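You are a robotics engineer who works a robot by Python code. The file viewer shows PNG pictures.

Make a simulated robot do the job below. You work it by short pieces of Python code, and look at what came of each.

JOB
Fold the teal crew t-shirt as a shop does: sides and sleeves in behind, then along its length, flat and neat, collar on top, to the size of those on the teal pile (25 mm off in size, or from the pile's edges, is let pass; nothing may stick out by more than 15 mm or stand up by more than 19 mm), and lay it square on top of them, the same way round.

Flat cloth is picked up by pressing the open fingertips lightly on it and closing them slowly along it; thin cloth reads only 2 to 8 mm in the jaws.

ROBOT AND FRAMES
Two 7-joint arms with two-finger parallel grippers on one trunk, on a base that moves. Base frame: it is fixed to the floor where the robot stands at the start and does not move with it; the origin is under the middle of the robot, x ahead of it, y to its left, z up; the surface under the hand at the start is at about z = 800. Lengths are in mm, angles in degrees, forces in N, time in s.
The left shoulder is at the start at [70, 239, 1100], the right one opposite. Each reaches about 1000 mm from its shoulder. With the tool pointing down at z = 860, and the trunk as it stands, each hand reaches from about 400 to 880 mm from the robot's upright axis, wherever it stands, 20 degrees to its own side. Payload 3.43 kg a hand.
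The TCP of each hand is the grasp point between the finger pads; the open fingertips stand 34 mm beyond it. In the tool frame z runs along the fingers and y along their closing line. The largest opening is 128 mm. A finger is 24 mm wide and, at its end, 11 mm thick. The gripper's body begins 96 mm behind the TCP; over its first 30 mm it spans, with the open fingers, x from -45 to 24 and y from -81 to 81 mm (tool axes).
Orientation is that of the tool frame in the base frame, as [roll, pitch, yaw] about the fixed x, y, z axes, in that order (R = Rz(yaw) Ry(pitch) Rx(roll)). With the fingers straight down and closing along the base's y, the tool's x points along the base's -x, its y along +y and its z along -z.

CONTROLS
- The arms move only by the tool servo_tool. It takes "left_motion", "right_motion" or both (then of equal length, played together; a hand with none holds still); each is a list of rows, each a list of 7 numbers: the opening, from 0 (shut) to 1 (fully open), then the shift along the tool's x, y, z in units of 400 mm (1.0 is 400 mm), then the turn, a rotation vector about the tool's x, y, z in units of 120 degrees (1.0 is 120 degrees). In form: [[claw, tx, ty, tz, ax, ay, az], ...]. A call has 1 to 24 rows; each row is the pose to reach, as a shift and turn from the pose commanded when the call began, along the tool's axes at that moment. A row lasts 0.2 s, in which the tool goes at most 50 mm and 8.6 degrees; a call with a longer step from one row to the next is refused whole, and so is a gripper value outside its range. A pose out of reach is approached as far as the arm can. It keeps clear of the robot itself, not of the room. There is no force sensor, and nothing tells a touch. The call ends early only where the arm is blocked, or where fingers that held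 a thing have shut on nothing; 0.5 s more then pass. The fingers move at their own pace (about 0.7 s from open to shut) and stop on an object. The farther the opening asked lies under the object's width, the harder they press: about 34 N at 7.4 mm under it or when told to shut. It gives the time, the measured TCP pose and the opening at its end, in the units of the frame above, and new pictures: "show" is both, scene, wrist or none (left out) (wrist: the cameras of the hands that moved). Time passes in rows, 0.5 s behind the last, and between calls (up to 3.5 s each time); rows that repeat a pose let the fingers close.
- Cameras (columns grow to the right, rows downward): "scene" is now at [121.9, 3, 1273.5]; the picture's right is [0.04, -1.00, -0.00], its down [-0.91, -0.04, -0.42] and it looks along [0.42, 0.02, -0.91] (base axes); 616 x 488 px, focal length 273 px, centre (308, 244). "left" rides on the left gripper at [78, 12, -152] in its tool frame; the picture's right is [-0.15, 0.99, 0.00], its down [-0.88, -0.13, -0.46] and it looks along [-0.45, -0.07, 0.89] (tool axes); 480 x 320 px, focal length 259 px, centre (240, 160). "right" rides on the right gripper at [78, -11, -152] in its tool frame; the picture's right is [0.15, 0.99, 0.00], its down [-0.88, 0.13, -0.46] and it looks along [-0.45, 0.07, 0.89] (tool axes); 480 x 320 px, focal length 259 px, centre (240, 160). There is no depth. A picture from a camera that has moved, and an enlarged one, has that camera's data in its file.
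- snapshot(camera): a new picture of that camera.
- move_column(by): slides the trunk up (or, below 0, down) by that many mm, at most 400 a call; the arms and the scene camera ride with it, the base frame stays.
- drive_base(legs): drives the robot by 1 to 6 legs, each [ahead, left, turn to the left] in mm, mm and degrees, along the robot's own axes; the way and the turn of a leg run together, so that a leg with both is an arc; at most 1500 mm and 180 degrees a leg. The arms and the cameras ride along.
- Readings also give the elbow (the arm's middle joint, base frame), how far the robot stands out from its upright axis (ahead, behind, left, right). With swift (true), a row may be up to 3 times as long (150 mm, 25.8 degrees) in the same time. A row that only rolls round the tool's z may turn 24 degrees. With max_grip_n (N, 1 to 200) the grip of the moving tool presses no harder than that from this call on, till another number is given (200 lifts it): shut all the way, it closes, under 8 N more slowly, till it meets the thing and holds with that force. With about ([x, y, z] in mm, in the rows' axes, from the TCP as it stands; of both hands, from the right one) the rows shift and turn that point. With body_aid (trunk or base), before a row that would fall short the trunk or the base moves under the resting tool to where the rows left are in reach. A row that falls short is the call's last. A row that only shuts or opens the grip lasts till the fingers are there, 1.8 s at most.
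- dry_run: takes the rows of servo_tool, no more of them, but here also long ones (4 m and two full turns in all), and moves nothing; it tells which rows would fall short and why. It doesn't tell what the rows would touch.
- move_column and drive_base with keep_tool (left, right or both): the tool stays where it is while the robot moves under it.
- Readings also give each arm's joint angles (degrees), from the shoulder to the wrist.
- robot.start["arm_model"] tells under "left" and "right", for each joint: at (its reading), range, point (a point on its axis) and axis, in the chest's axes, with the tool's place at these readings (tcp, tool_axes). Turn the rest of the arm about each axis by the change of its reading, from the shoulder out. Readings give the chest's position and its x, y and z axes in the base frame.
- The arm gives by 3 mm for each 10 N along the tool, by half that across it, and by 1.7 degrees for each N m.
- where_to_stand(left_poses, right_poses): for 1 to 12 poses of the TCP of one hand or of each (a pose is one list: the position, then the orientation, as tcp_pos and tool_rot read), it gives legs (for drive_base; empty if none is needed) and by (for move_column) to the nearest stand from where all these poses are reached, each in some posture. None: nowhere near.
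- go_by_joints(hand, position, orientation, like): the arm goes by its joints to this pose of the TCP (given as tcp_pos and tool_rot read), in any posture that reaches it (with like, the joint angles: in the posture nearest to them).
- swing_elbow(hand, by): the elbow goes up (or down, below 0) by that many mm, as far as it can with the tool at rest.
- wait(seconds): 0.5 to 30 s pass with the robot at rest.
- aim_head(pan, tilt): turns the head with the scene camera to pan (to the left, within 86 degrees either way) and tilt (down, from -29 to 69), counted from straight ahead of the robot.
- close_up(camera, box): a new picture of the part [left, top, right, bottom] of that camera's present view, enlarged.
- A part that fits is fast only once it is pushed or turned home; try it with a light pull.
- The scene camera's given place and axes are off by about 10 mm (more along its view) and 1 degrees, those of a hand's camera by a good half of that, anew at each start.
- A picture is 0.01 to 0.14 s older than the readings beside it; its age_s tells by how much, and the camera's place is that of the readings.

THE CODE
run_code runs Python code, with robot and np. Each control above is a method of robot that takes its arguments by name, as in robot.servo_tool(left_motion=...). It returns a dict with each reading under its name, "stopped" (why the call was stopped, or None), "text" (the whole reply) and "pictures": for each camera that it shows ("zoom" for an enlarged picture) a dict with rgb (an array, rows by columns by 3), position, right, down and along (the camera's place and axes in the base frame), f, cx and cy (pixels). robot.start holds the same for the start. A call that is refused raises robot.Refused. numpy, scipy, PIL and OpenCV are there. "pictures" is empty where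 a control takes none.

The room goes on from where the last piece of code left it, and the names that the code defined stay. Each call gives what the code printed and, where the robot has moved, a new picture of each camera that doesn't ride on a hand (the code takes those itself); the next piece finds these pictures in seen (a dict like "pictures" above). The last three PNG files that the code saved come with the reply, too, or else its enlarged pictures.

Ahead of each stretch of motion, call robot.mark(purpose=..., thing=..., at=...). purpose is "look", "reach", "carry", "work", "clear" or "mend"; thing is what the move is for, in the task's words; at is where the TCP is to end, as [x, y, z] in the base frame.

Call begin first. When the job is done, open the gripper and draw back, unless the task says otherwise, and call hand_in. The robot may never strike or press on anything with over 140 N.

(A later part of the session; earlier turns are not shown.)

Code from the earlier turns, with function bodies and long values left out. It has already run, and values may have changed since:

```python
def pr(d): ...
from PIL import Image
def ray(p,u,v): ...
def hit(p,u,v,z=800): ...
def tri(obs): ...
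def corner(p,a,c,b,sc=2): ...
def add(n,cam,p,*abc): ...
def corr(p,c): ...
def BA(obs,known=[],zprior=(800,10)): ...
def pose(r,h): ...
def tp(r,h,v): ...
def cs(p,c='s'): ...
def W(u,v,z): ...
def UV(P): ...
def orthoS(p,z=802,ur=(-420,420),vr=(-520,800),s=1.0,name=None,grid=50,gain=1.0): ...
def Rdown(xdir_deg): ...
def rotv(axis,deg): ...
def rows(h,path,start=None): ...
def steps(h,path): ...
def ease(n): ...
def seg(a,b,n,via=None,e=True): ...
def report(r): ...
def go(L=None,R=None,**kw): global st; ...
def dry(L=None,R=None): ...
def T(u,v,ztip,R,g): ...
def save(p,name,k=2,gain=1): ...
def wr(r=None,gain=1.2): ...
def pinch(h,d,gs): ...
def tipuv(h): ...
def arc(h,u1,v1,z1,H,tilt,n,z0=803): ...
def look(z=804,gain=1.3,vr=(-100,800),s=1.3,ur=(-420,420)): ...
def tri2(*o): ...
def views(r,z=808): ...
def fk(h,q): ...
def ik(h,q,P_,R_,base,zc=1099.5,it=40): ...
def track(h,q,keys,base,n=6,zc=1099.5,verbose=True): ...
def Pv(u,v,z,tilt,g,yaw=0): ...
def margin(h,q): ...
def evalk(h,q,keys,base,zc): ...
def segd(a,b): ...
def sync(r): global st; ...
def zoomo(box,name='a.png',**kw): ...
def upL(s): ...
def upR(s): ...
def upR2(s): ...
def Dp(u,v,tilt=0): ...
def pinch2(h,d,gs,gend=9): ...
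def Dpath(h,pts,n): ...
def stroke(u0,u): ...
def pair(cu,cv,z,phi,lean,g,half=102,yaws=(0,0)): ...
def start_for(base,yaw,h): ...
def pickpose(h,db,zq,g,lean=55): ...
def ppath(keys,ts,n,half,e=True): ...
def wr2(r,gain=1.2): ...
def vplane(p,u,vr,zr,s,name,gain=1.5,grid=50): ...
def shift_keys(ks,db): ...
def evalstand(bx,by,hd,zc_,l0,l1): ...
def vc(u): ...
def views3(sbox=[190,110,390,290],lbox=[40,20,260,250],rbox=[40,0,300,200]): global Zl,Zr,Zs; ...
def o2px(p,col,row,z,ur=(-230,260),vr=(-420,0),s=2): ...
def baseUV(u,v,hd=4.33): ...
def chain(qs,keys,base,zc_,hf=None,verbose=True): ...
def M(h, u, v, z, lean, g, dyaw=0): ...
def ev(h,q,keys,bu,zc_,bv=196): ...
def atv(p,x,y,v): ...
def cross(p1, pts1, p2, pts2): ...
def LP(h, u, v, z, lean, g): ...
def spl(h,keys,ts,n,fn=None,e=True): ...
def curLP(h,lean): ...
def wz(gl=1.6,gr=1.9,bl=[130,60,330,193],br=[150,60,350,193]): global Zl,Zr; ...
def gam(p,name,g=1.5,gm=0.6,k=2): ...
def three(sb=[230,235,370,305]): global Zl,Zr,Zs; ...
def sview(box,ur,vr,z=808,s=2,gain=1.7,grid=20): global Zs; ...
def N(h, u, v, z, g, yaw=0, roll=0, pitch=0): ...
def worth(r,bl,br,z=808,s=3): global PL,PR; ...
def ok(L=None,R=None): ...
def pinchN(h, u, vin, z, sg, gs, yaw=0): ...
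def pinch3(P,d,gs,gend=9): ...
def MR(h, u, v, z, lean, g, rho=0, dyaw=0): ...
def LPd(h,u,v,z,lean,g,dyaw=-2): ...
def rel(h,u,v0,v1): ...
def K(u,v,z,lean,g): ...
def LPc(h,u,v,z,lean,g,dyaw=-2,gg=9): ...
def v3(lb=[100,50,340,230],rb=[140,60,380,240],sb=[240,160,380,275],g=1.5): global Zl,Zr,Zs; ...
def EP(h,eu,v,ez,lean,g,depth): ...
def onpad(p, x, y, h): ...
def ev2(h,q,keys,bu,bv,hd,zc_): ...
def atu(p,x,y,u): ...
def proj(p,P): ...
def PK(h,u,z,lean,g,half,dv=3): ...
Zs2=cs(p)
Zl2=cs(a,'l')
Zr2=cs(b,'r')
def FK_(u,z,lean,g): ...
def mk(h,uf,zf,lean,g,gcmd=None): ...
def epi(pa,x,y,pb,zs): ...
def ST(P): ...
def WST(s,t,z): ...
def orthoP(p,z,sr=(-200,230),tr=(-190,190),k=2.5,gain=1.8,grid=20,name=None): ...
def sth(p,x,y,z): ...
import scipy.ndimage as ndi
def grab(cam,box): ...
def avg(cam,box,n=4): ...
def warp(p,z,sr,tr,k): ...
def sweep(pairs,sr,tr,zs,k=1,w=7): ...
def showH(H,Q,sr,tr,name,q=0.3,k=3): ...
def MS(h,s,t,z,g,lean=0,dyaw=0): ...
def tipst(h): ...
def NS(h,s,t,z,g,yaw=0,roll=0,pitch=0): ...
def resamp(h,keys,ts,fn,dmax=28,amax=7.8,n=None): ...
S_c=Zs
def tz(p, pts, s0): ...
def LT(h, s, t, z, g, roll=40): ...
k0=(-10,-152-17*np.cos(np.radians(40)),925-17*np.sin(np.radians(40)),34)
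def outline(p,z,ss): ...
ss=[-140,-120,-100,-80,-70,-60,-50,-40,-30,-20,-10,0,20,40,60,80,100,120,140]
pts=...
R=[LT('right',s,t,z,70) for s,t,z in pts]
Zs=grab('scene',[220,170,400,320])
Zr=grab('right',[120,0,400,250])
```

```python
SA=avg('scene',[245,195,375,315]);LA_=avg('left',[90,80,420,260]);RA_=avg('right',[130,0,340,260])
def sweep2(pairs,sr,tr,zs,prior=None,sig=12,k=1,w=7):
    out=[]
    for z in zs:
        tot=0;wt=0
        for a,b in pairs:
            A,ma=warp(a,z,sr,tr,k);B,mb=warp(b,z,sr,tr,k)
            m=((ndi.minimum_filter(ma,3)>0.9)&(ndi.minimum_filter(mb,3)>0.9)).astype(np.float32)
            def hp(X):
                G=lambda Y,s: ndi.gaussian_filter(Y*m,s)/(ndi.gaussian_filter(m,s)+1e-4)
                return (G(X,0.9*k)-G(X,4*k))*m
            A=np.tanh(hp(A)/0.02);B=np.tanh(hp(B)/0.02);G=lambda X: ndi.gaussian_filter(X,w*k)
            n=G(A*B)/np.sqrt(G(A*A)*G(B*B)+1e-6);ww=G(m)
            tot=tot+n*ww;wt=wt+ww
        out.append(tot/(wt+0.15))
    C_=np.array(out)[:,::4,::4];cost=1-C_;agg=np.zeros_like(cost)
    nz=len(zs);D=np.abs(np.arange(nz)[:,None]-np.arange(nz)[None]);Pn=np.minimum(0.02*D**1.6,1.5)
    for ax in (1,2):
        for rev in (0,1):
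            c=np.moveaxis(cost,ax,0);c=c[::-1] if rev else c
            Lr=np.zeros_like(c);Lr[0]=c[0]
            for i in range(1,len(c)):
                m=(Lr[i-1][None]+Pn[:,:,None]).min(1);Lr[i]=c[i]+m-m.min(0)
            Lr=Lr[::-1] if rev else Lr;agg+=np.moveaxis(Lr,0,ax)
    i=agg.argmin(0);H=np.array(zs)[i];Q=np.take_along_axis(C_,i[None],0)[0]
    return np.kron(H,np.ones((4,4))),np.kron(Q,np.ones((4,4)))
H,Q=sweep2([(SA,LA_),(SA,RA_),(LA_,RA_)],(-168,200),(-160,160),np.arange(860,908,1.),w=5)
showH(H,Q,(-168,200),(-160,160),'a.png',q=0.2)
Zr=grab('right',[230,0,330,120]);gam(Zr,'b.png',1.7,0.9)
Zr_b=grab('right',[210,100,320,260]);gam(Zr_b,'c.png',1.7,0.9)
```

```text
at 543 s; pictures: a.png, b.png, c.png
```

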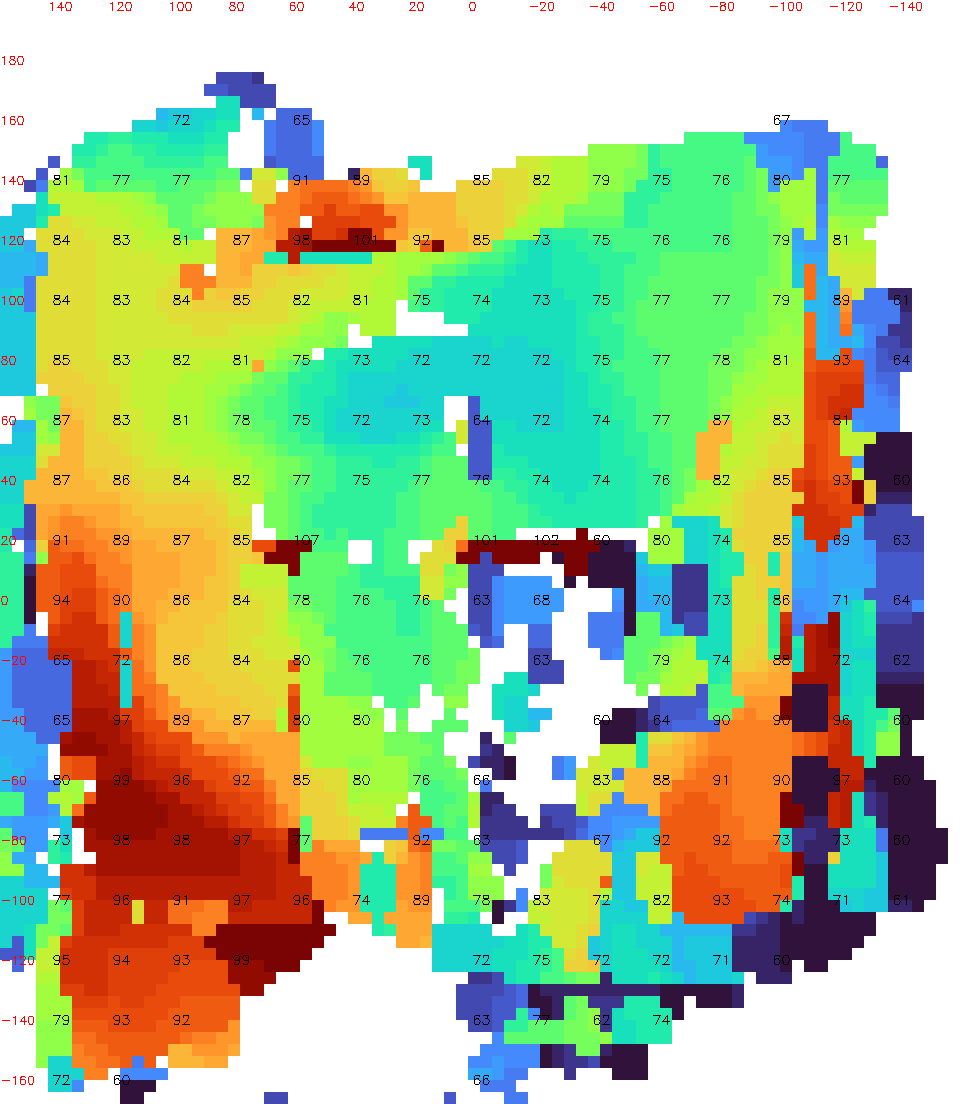

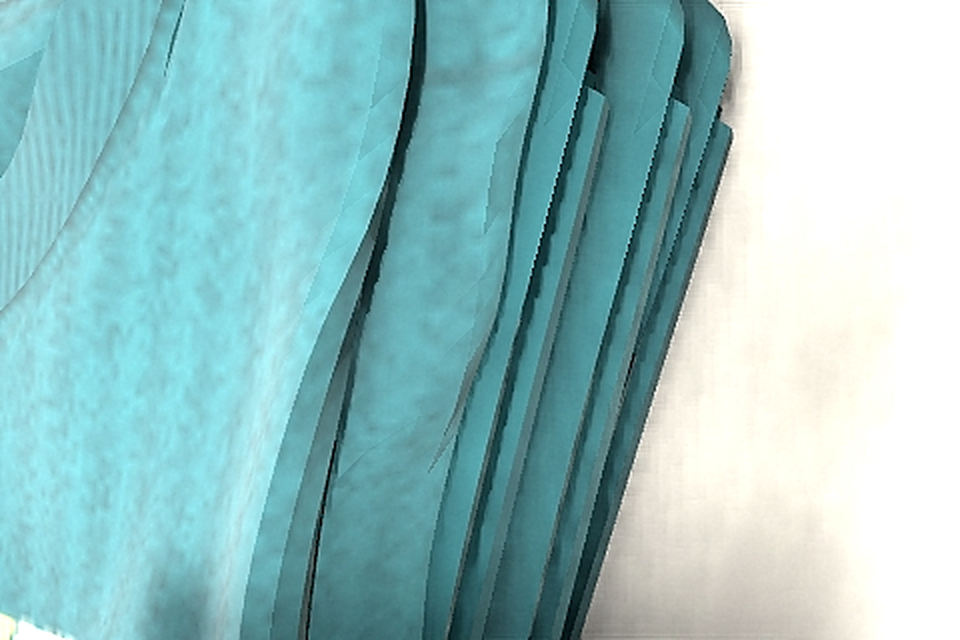

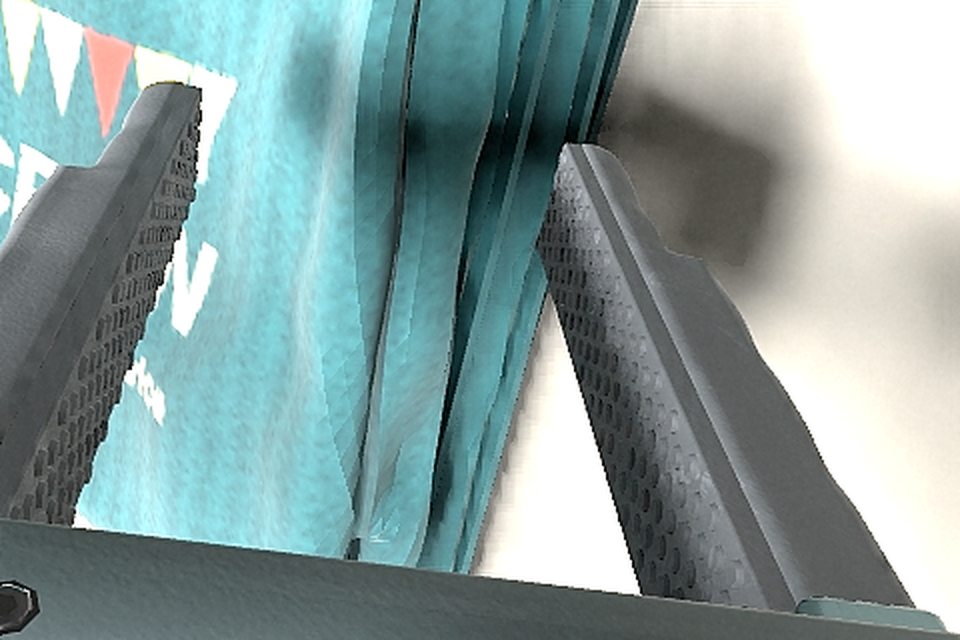

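```python
Zr=avg('right',[150,0,260,70]);gam(Zr,'b.png',1.7,1.0)
Zs=avg('scene',[275,195,340,240]);gam(Zs,'z.png',1.8,1.0)
Zl=avg('left',[330,110,420,210]);gam(Zl,'a.png',1.6,1.0)
print(Zr['position'],ST(Zr['position']),ST(Zl['position']),Zl['position'])
```

```text
[ 696.27215297 -782.60982667 1069.95155652] [ 129.76600912 -256.46656199] [  9.7843585  231.96783201] [ 522.34585406 -310.68462467 1129.41777813]
at 543 s; pictures: b.png, z.png, a.png
```

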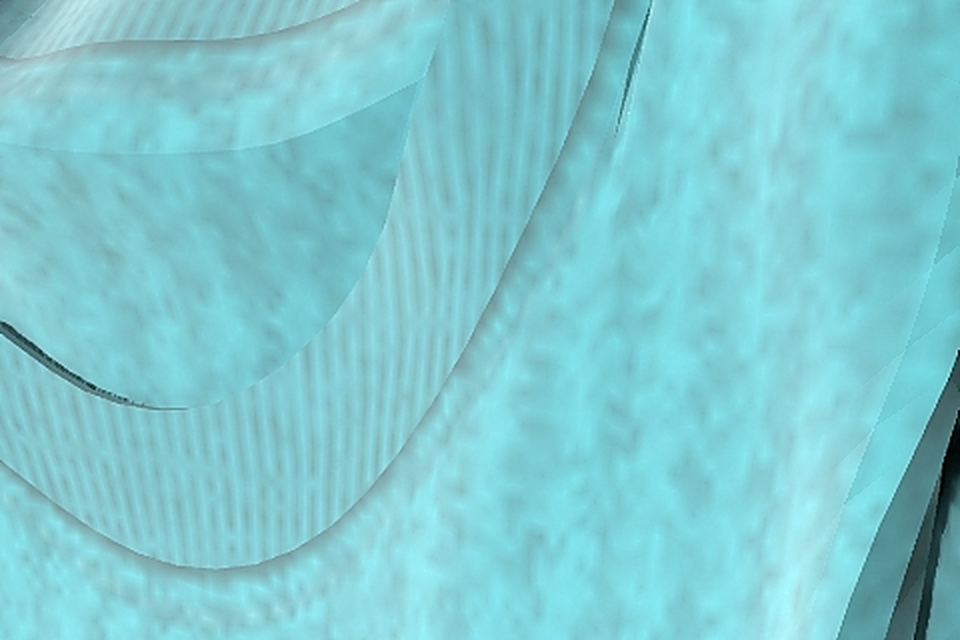

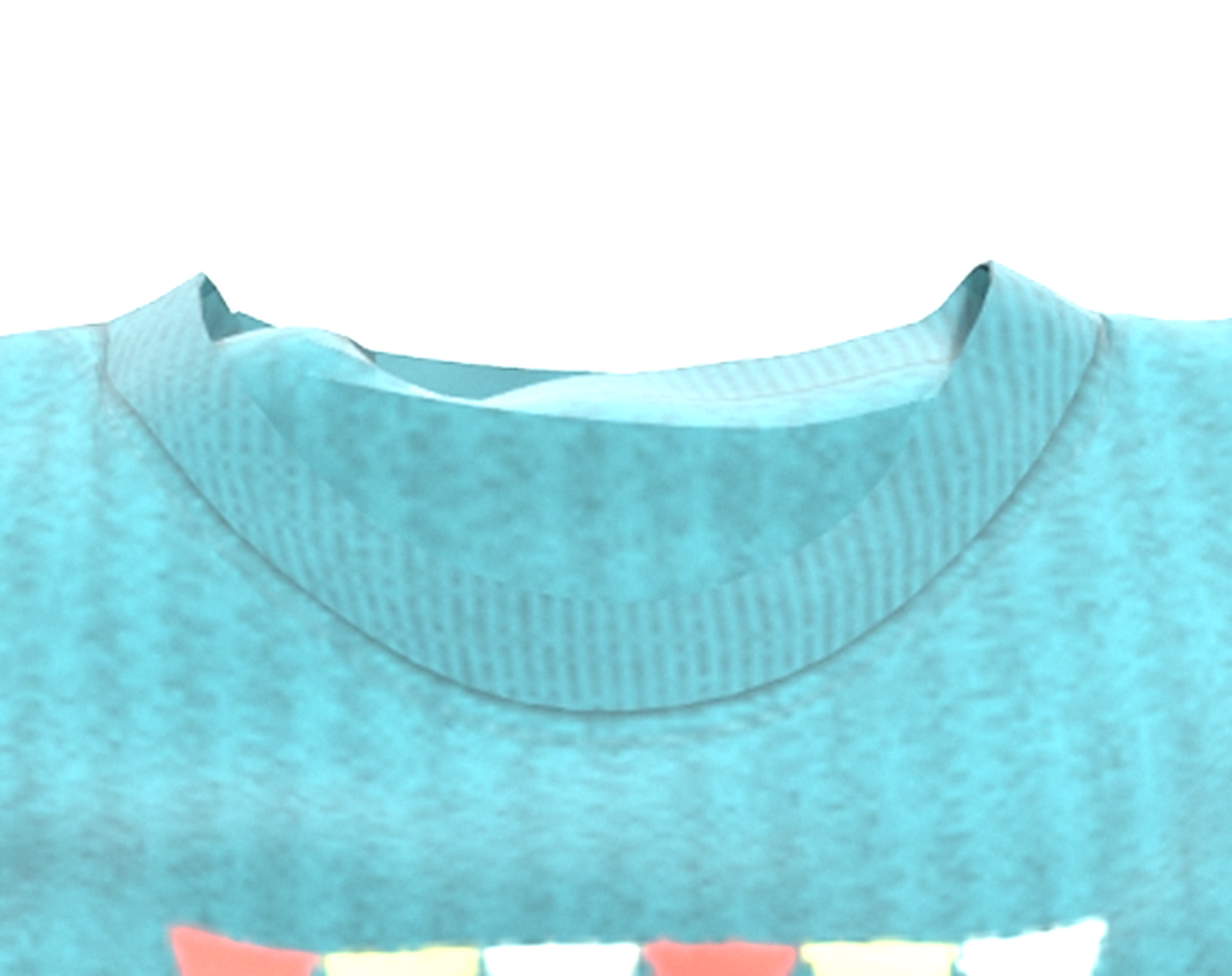

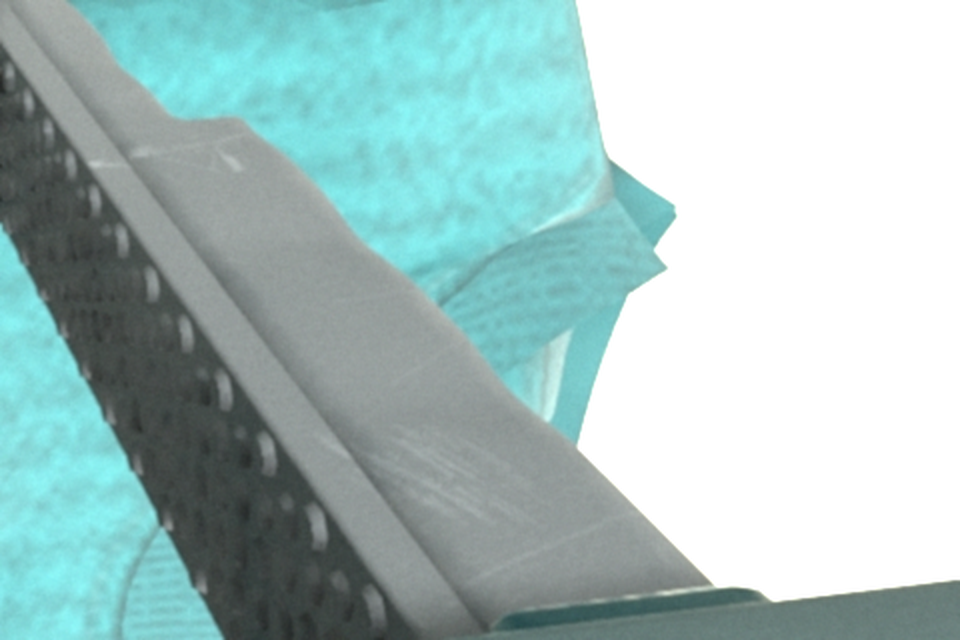

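```python
Zr=avg('right',[130,0,210,50]);gam(Zr,'b.png',1.6,1.0)
for pt in [(285,328),(240,338),(350,345),(420,390),(310,378),(500,405),(600,420),(760,428),(600,375)]:
    print(pt,[(z,ST(hit(Zs,pt[0]/2,pt[1]/2,z)).round(0).tolist(),(proj(Zr,hit(Zs,pt[0]/2,pt[1]/2,z))*2).round(0).tolist(),(proj(Zl,hit(Zs,pt[0]/2,pt[1]/2,z))*2).round(0).tolist()) for z in (875,885,895)])
print('L neck',tri2((Zs,202,273),(Zl,665,267)))
H,Q=sweep2([(Zs,Zr),(Zs,RA_)],(60,180),(-80,120),np.arange(860,908,1.),w=4)
showH(H,Q,(60,180),(-80,120),'a.png',q=0.2,k=5)
```

```text
(285, 328) [(875, [158.0, 65.0], [121.0, -216.0], [579.0, 382.0]), (885, [148.0, 64.0], [30.0, -118.0], [550.0, 421.0]), (895, [138.0, 63.0], [-64.0, -17.0], [520.0, 463.0])]
(240, 338) [(875, [155.0, 72.0], [80.0, -191.0], [570.0, 348.0]), (885, [145.0, 71.0], [-10.0, -94.0], [541.0, 387.0]), (895, [136.0, 70.0], [-102.0, 5.0], [510.0, 429.0])]
(350, 345) [(875, [154.0, 54.0], [186.0, -164.0], [551.0, 436.0]), (885, [144.0, 53.0], [92.0, -64.0], [522.0, 476.0]), (895, [134.0, 53.0], [-4.0, 37.0], [492.0, 517.0])]
(420, 390) [(875, [144.0, 42.0], [256.0, -31.0], [488.0, 497.0]), (885, [134.0, 42.0], [162.0, 69.0], [459.0, 536.0]), (895, [125.0, 42.0], [65.0, 170.0], [429.0, 578.0])]
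(310, 378) [(875, [146.0, 60.0], [149.0, -75.0], [511.0, 412.0]), (885, [137.0, 60.0], [58.0, 22.0], [482.0, 451.0]), (895, [127.0, 59.0], [-36.0, 121.0], [451.0, 493.0])]
(500, 405) [(875, [141.0, 29.0], [338.0, 21.0], [464.0, 557.0]), (885, [131.0, 29.0], [241.0, 122.0], [436.0, 596.0]), (895, [121.0, 29.0], [143.0, 225.0], [406.0, 637.0])]
(600, 420) [(875, [137.0, 13.0], [444.0, 77.0], [440.0, 628.0]), (885, [128.0, 13.0], [345.0, 180.0], [413.0, 667.0]), (895, [118.0, 14.0], [243.0, 285.0], [383.0, 708.0])]
(760, 428) [(875, [136.0, -13.0], [628.0, 126.0], [423.0, 733.0]), (885, [126.0, -12.0], [523.0, 233.0], [396.0, 771.0]), (895, [117.0, -11.0], [415.0, 343.0], [367.0, 812.0])]
(600, 375) [(875, [147.0, 13.0], [448.0, -54.0], [494.0, 622.0]), (885, [138.0, 13.0], [347.0, 52.0], [467.0, 661.0]), (895, [128.0, 13.0], [244.0, 159.0], [438.0, 702.0])]
L neck (array([ 172.9, -120.6]), np.float64(867.2), [array([-1.6,  4. ]), array([4.1, 2.1])])
at 543 s; pictures: b.png, a.png
```

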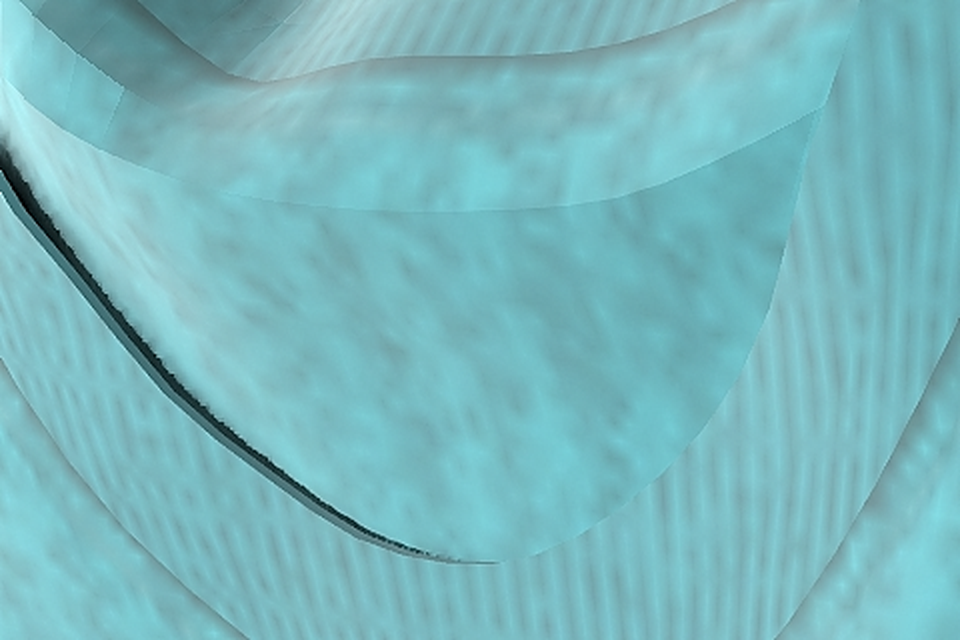

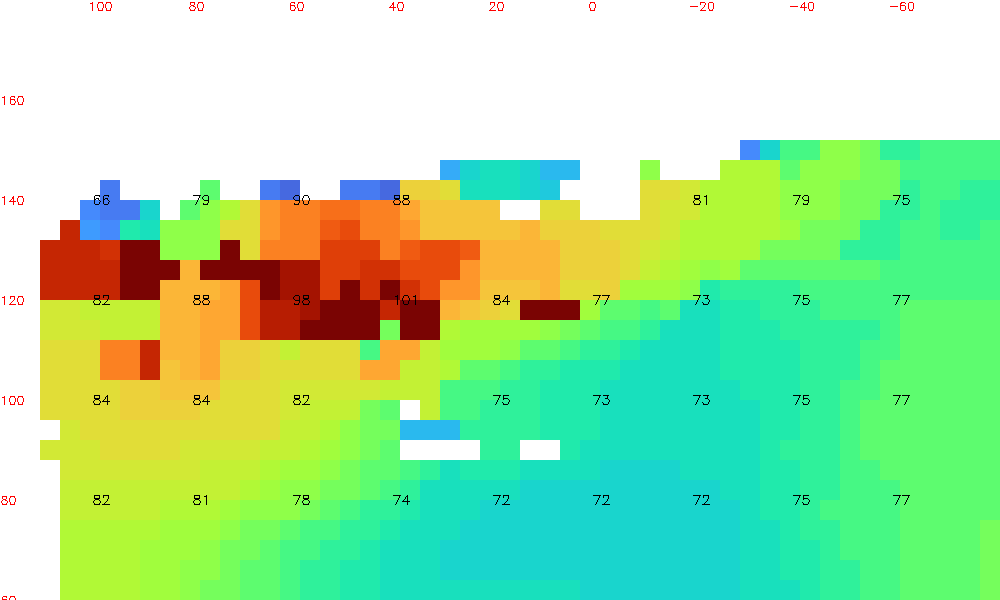

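```python
S_e=grab('scene',[220,170,400,320])
s0,t0,z0=tipst('right')
R=resamp('right',[(s0,t0,z0,70,0,40),(40,-132,930,66,-45,20),(22,-112,915,60,-90,0)],[0,1,2],NS)
n=len(R);print(n)
L=spl('left',[(0,160,945,80,0,0),(-70,120,930,45,0,0),(-108,98,908,30,0,0)],[0,1,1.8],6,fn=MS,e=False)
L+=[MS('left',-108,98,z,30) for z in (894,883,877,876,882,898,912)]
L+=spl('left',[(-108,98,912,30,0,0),(-70,112,920,42,0,0),(-35,121,912,50,0,0)],[0,1,2],max(3,n-len(L)),fn=MS,e=False)
R=resamp('right',[(s0,t0,z0,70,0,40),(40,-132,930,66,-45,20),(22,-112,915,60,-90,0)],[0,1,2],NS,n=len(L))
print(len(L),len(R),ok(L,R))
robot.mark(purpose='work',thing='pat the teal crew t-shirt flat',at=list(map(float,L[-1][0])))
r=go(L,R)
SA=avg('scene',[245,195,375,315]);LA_=avg('left',[40,70,440,260]);RA_=avg('right',[60,70,460,260])
H,Q=sweep2([(SA,LA_),(SA,RA_),(LA_,RA_)],(-168,200),(-160,160),np.arange(860,908,1.),w=5)
showH(H,Q,(-168,200),(-160,160),'a.png',q=0.2)
Zs=grab('scene',[220,170,400,320]);Image.fromarray(np.hstack([orthoP(S_e,875,k=2),orthoP(Zs,875,k=2)])).save('z.png')
gam(LA_,'b.png',1.4,0.9)
```

```text
14
[(np.float64(28.4), np.float64(0.0)), (np.float64(6.4), np.float64(6.6))]
every row is in reach
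16 16 True
left tip uvz [-39.1 -87.2] 911.9 err [ 0.3  0.2 -0.1] ang 0.1 grip 50.0 J [81.6, 30.3, -94.6, 110.4, 79.9, -84.3, -8.6]
right tip uvz [  26.5 -317.5] 914.9 err [ 0.2  0.5 -0.1] ang 0.4 grip 60.7 J [79.4, 31.1, -89.5, 100.4, 79.8, -86.5, -21.2]
t 547.4 stopped None base [-39.4, -586.0, 5.7] chest [-32.4, -582.1, 1281.9]
at 547 s; pictures: scene, a.png, z.png, b.png
```

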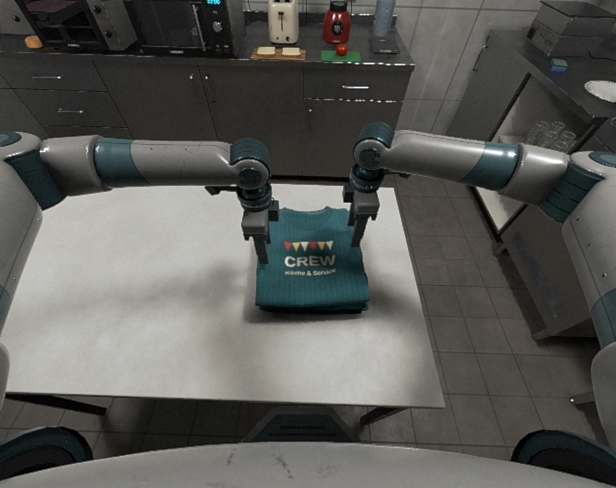

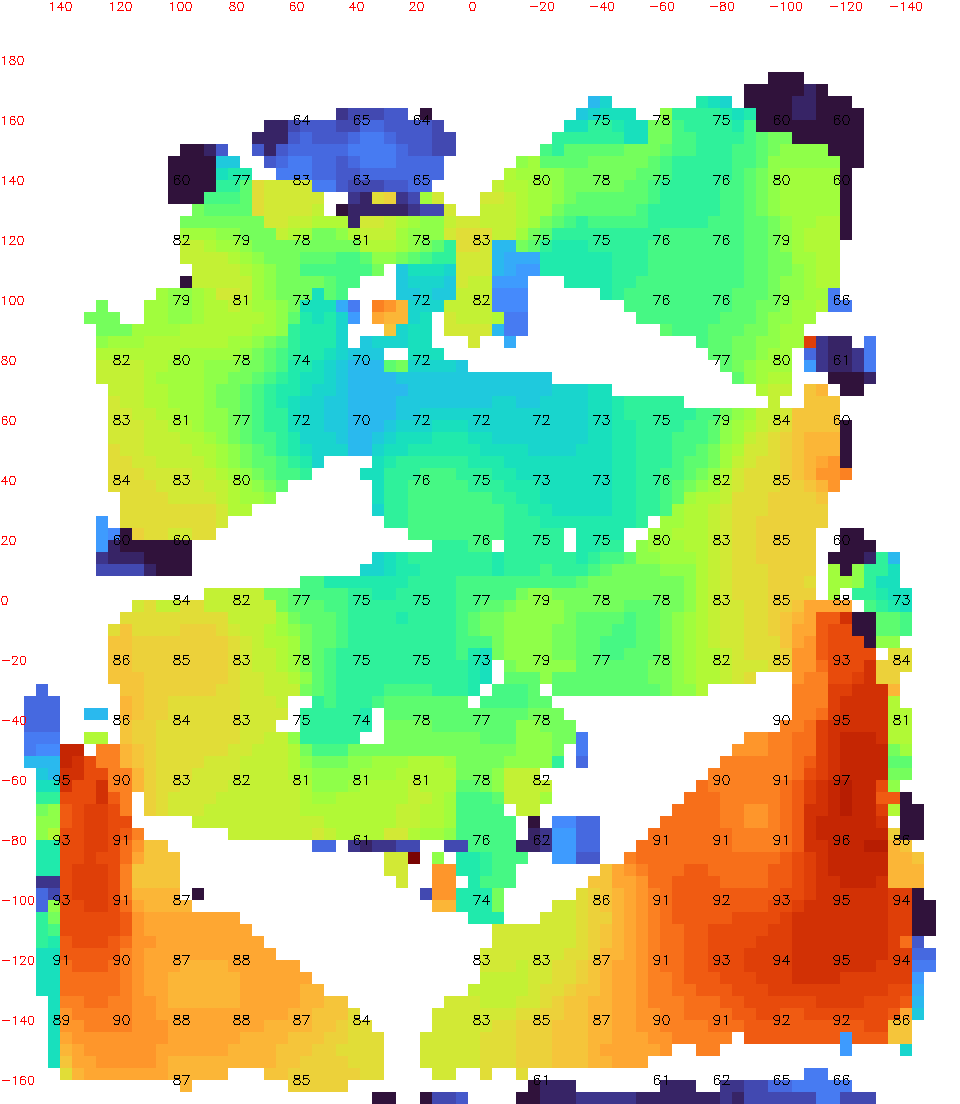

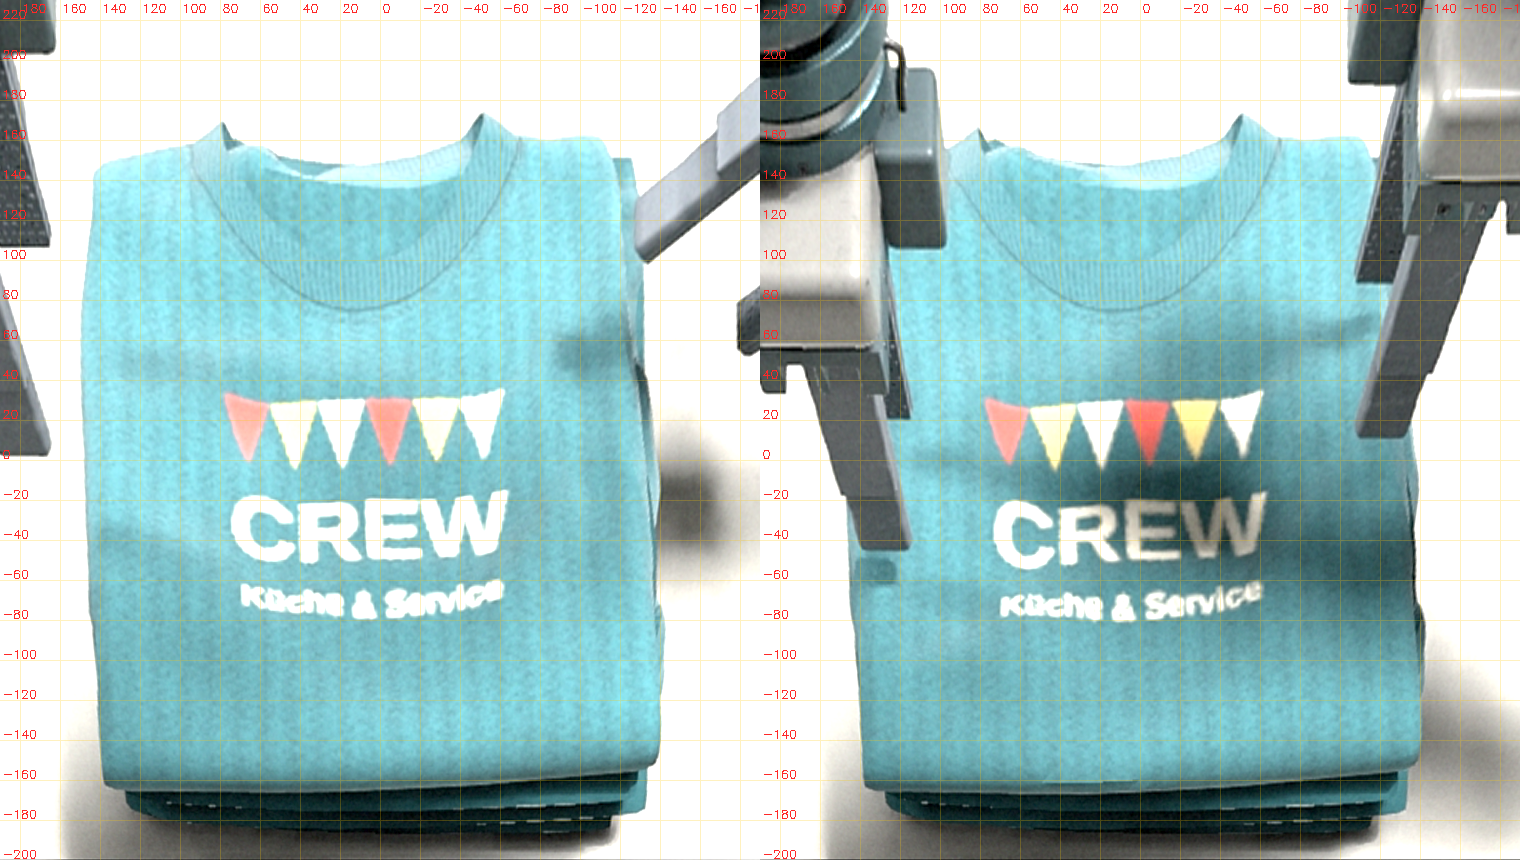

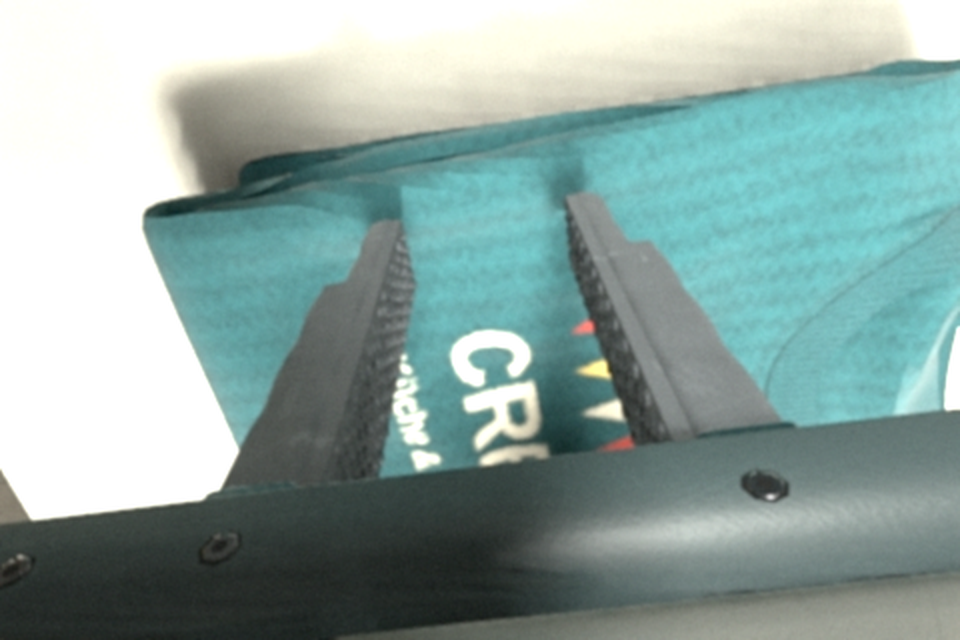

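```python
L=[MS('left',-42,124,903,52),MS('left',-48,126,893,54),MS('left',-50,126,883,54),MS('left',-50,126,877,54),MS('left',-50,126,876,54),MS('left',-50,126,883,54),MS('left',-50,126,899,54)]
L+=spl('left',[(-50,126,899,54),(-30,120,922,50),(60,80,940,36),(128,50,930,24)],[0,0.7,2,3.2],11,fn=MS,e=False)
R=[MS('right',20,-111,z,60) for z in (904,893,883,877,876,883,899)]
R+=[MS('right',5,-111,915,58),MS('right',-35,-110,920,52),MS('right',-75,-110,916,47),MS('right',-90,-110,904,45)]
R+=[MS('right',-90,-110,z,45) for z in (892,883,877,876,883,900,918)]
print(len(L),len(R),ok(L,R))
robot.mark(purpose='work',thing='pat the teal crew t-shirt flat',at=list(map(float,R[-1][0])))
r=go(L,R)
SA=avg('scene',[245,195,375,315]);LA_=avg('left',[20,70,380,260]);RA_=avg('right',[20,70,400,260])
H,Q=sweep2([(SA,LA_),(SA,RA_),(LA_,RA_)],(-168,200),(-160,160),np.arange(860,908,1.),w=5)
showH(H,Q,(-168,200),(-160,160),'a.png',q=0.2)
Zs=grab('scene',[220,170,400,320]);Image.fromarray(np.hstack([orthoP(S_e,875,k=2),orthoP(Zs,875,k=2)])).save('z.png')
Zl=avg('left',[160,70,340,230]);gam(Zl,'b.png',1.6,0.9)
```

```text
[(np.float64(25.4), np.float64(0.0)), (np.float64(40.3), np.float64(0.0))]
every row is in reach
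18 18 True
left tip uvz [ 126.  -153.1] 930.0 err [-0.1 -0.6  0. ] ang 0.3 grip 24.1 J [83.4, 12.5, -90.9, 69.9, 84.6, -85.2, -31.8]
right tip uvz [ -85.6 -320.3] 917.6 err [ 0.4 -0.1 -0.4] ang 0.2 grip 45.1 J [78.0, 35.6, -90.6, 121.4, 77.6, -88.6, -4.6]
t 551.7 stopped None base [-39.4, -586.0, 5.7] chest [-32.2, -582.7, 1281.5]
at 552 s; pictures: scene, a.png, z.png, b.png
```

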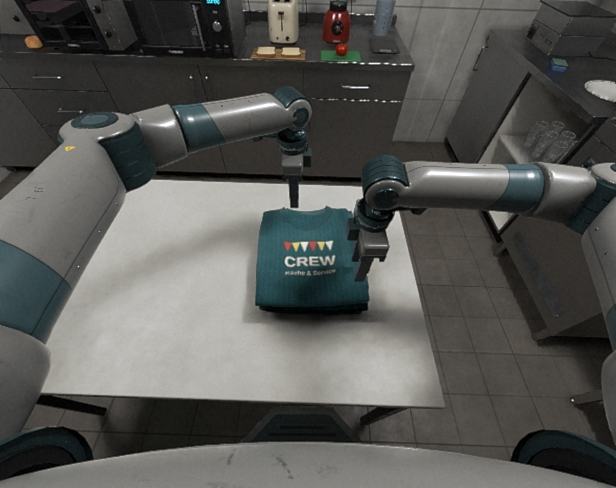

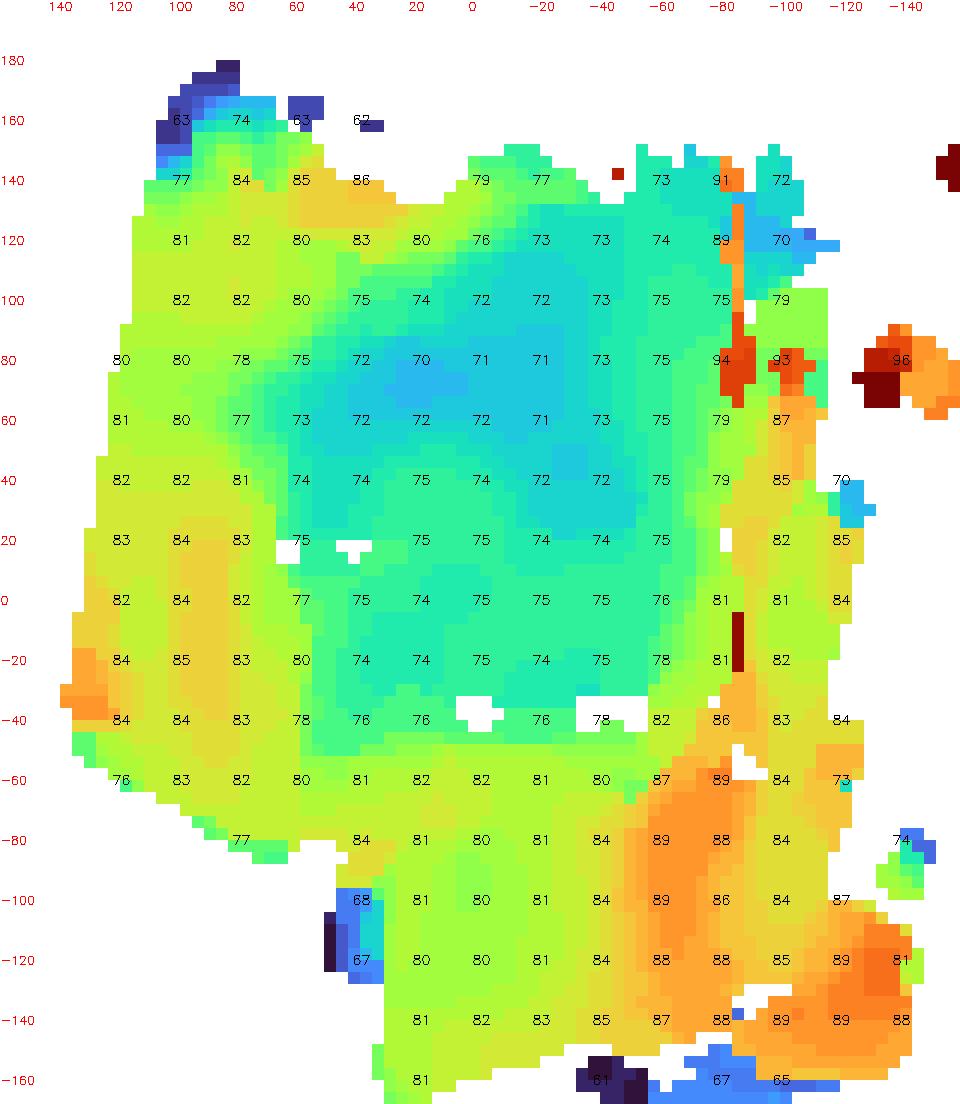

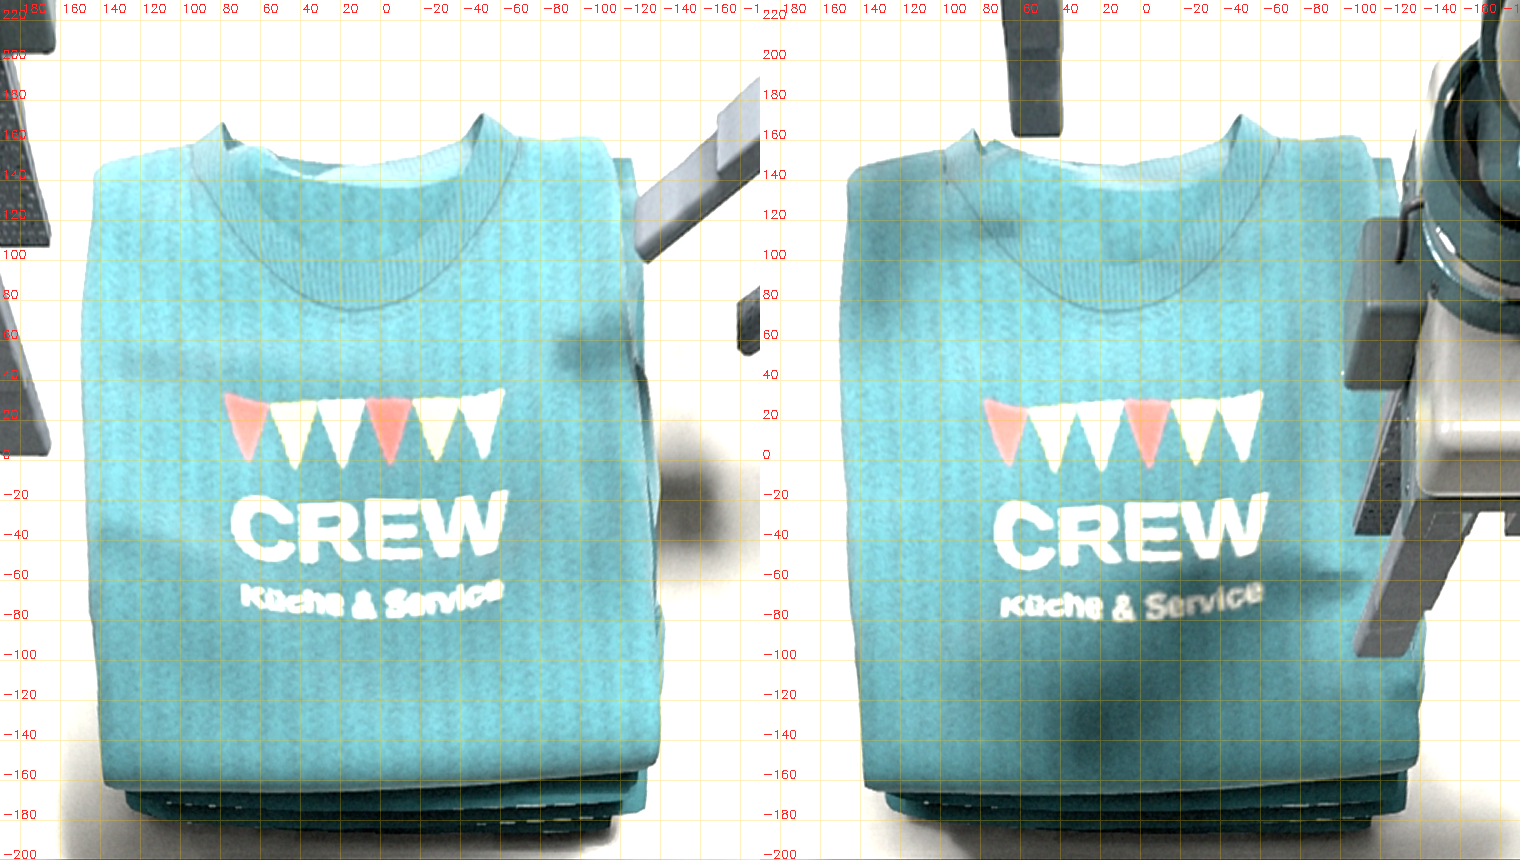

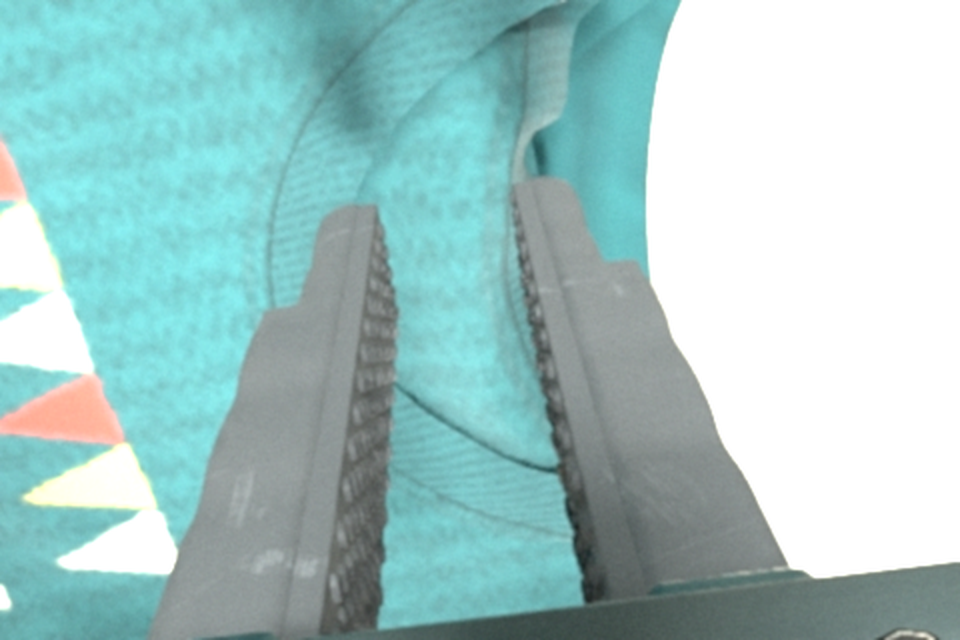

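```python
Zl=avg('left',[220,40,400,240]);gam(Zl,'a.png',1.5,0.9)
Zs=avg('scene',[270,195,345,240]);gam(Zs,'z.png',1.8,1.0)
Zr=avg('right',[0,70,150,220]);gam(Zr,'b.png',1.7,0.9)
```

```text
at 552 s; pictures: a.png, z.png, b.png
```

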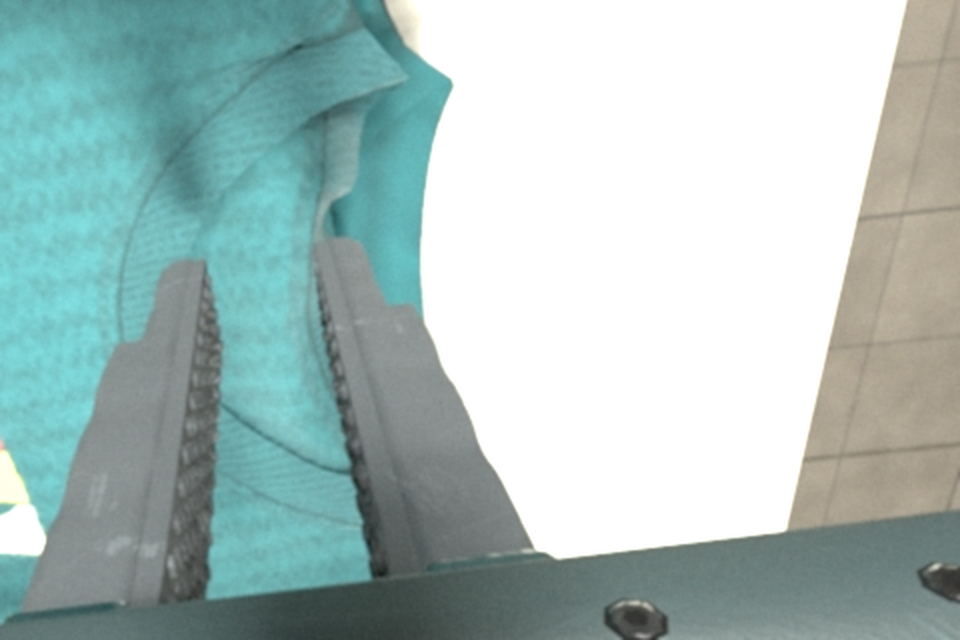

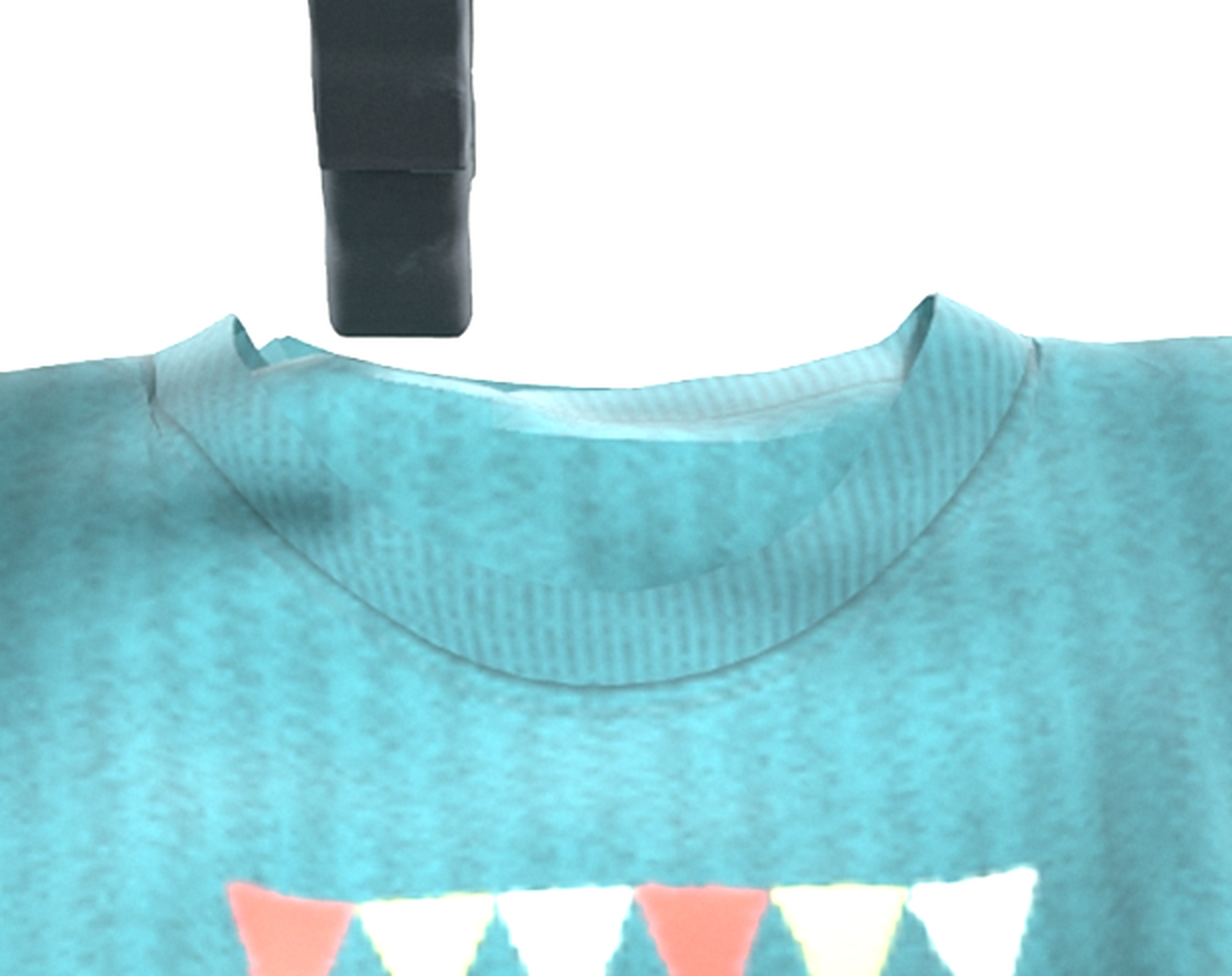

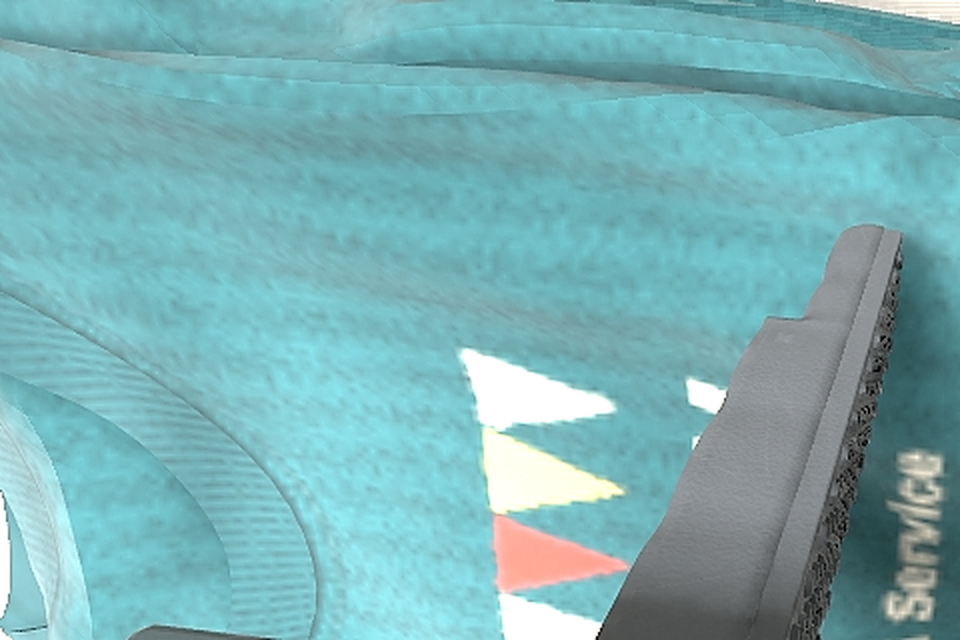

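```python
def tri3(*o):
    X,res=tri([(p,u/2,v/2) for p,u,v in o]);return ST(X).round(1),round(X[2],1),res
print('L neck',tri3((Zs,233,315),(Zl,407,78)))
print('pile neck L',[(z,sth(Zl,453,85,z).tolist()) for z in (835,841,847,853)])
print('R neck',[(z,sth(Zs,937,293,z).tolist()) for z in (865,870,875,880)])
print('back band edge L',tri3((Zs,288,336),(Zl,365,105)))
print('pile back collar',[(z,sth(Zl,420,250,z).tolist()) for z in (835,841,847,853)])
print('my back collar',[(z,sth(Zl,315,240,z).tolist()) for z in (865,875,885)])
print('pile neck pts earlier',ST(W(192.3,-127.1,840)),ST(W(198.8,-273.3,840)))
# pile fold end from the pre-release side views
print('pile fold corner L',tri3((Zs2,290,895),(Zl2,428,170)))
print('pile fold corner R',tri3((Zs2,998,910),(Zr2,571,160)))
Zs=avg('scene',[250,285,375,320]);gam(Zs,'z.png',2.6,0.7)
```

```text
L neck (array([175.8,  83.9]), np.float64(865.7), [array([ 0.4, -0.1]), array([-0.1, -0.3])])
pile neck L [(835, [195.1, 74.8]), (841, [193.8, 75.8]), (847, [192.6, 76.8]), (853, [191.3, 77.8])]
R neck [(865, [183.8, -52.5]), (870, [178.8, -51.9]), (875, [173.7, -51.3]), (880, [168.7, -50.7])]
back band edge L (array([163.7,  75.9]), np.float64(870.6), [array([-8.1,  2.8]), array([2.2, 5.5])])
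pile back collar [(835, [181.4, 21.1]), (841, [180.4, 23.3]), (847, [179.4, 25.4]), (853, [178.5, 27.6])]
my back collar [(865, [144.3, 40.1]), (875, [144.0, 43.4]), (885, [143.7, 46.7])]
pile neck pts earlier [195.09868245  72.79975348] [196.2370068 -73.5402418]
pile fold corner L (array([-141.9,  134.2]), np.float64(816.7), [array([ 2. , -0.4]), array([-1.9, -3. ])])
pile fold corner R (array([-154.7, -142.8]), np.float64(831.8), [array([-2.2, -0.4]), array([ 2.4, -3. ])])
at 552 s; pictures: z.png
```

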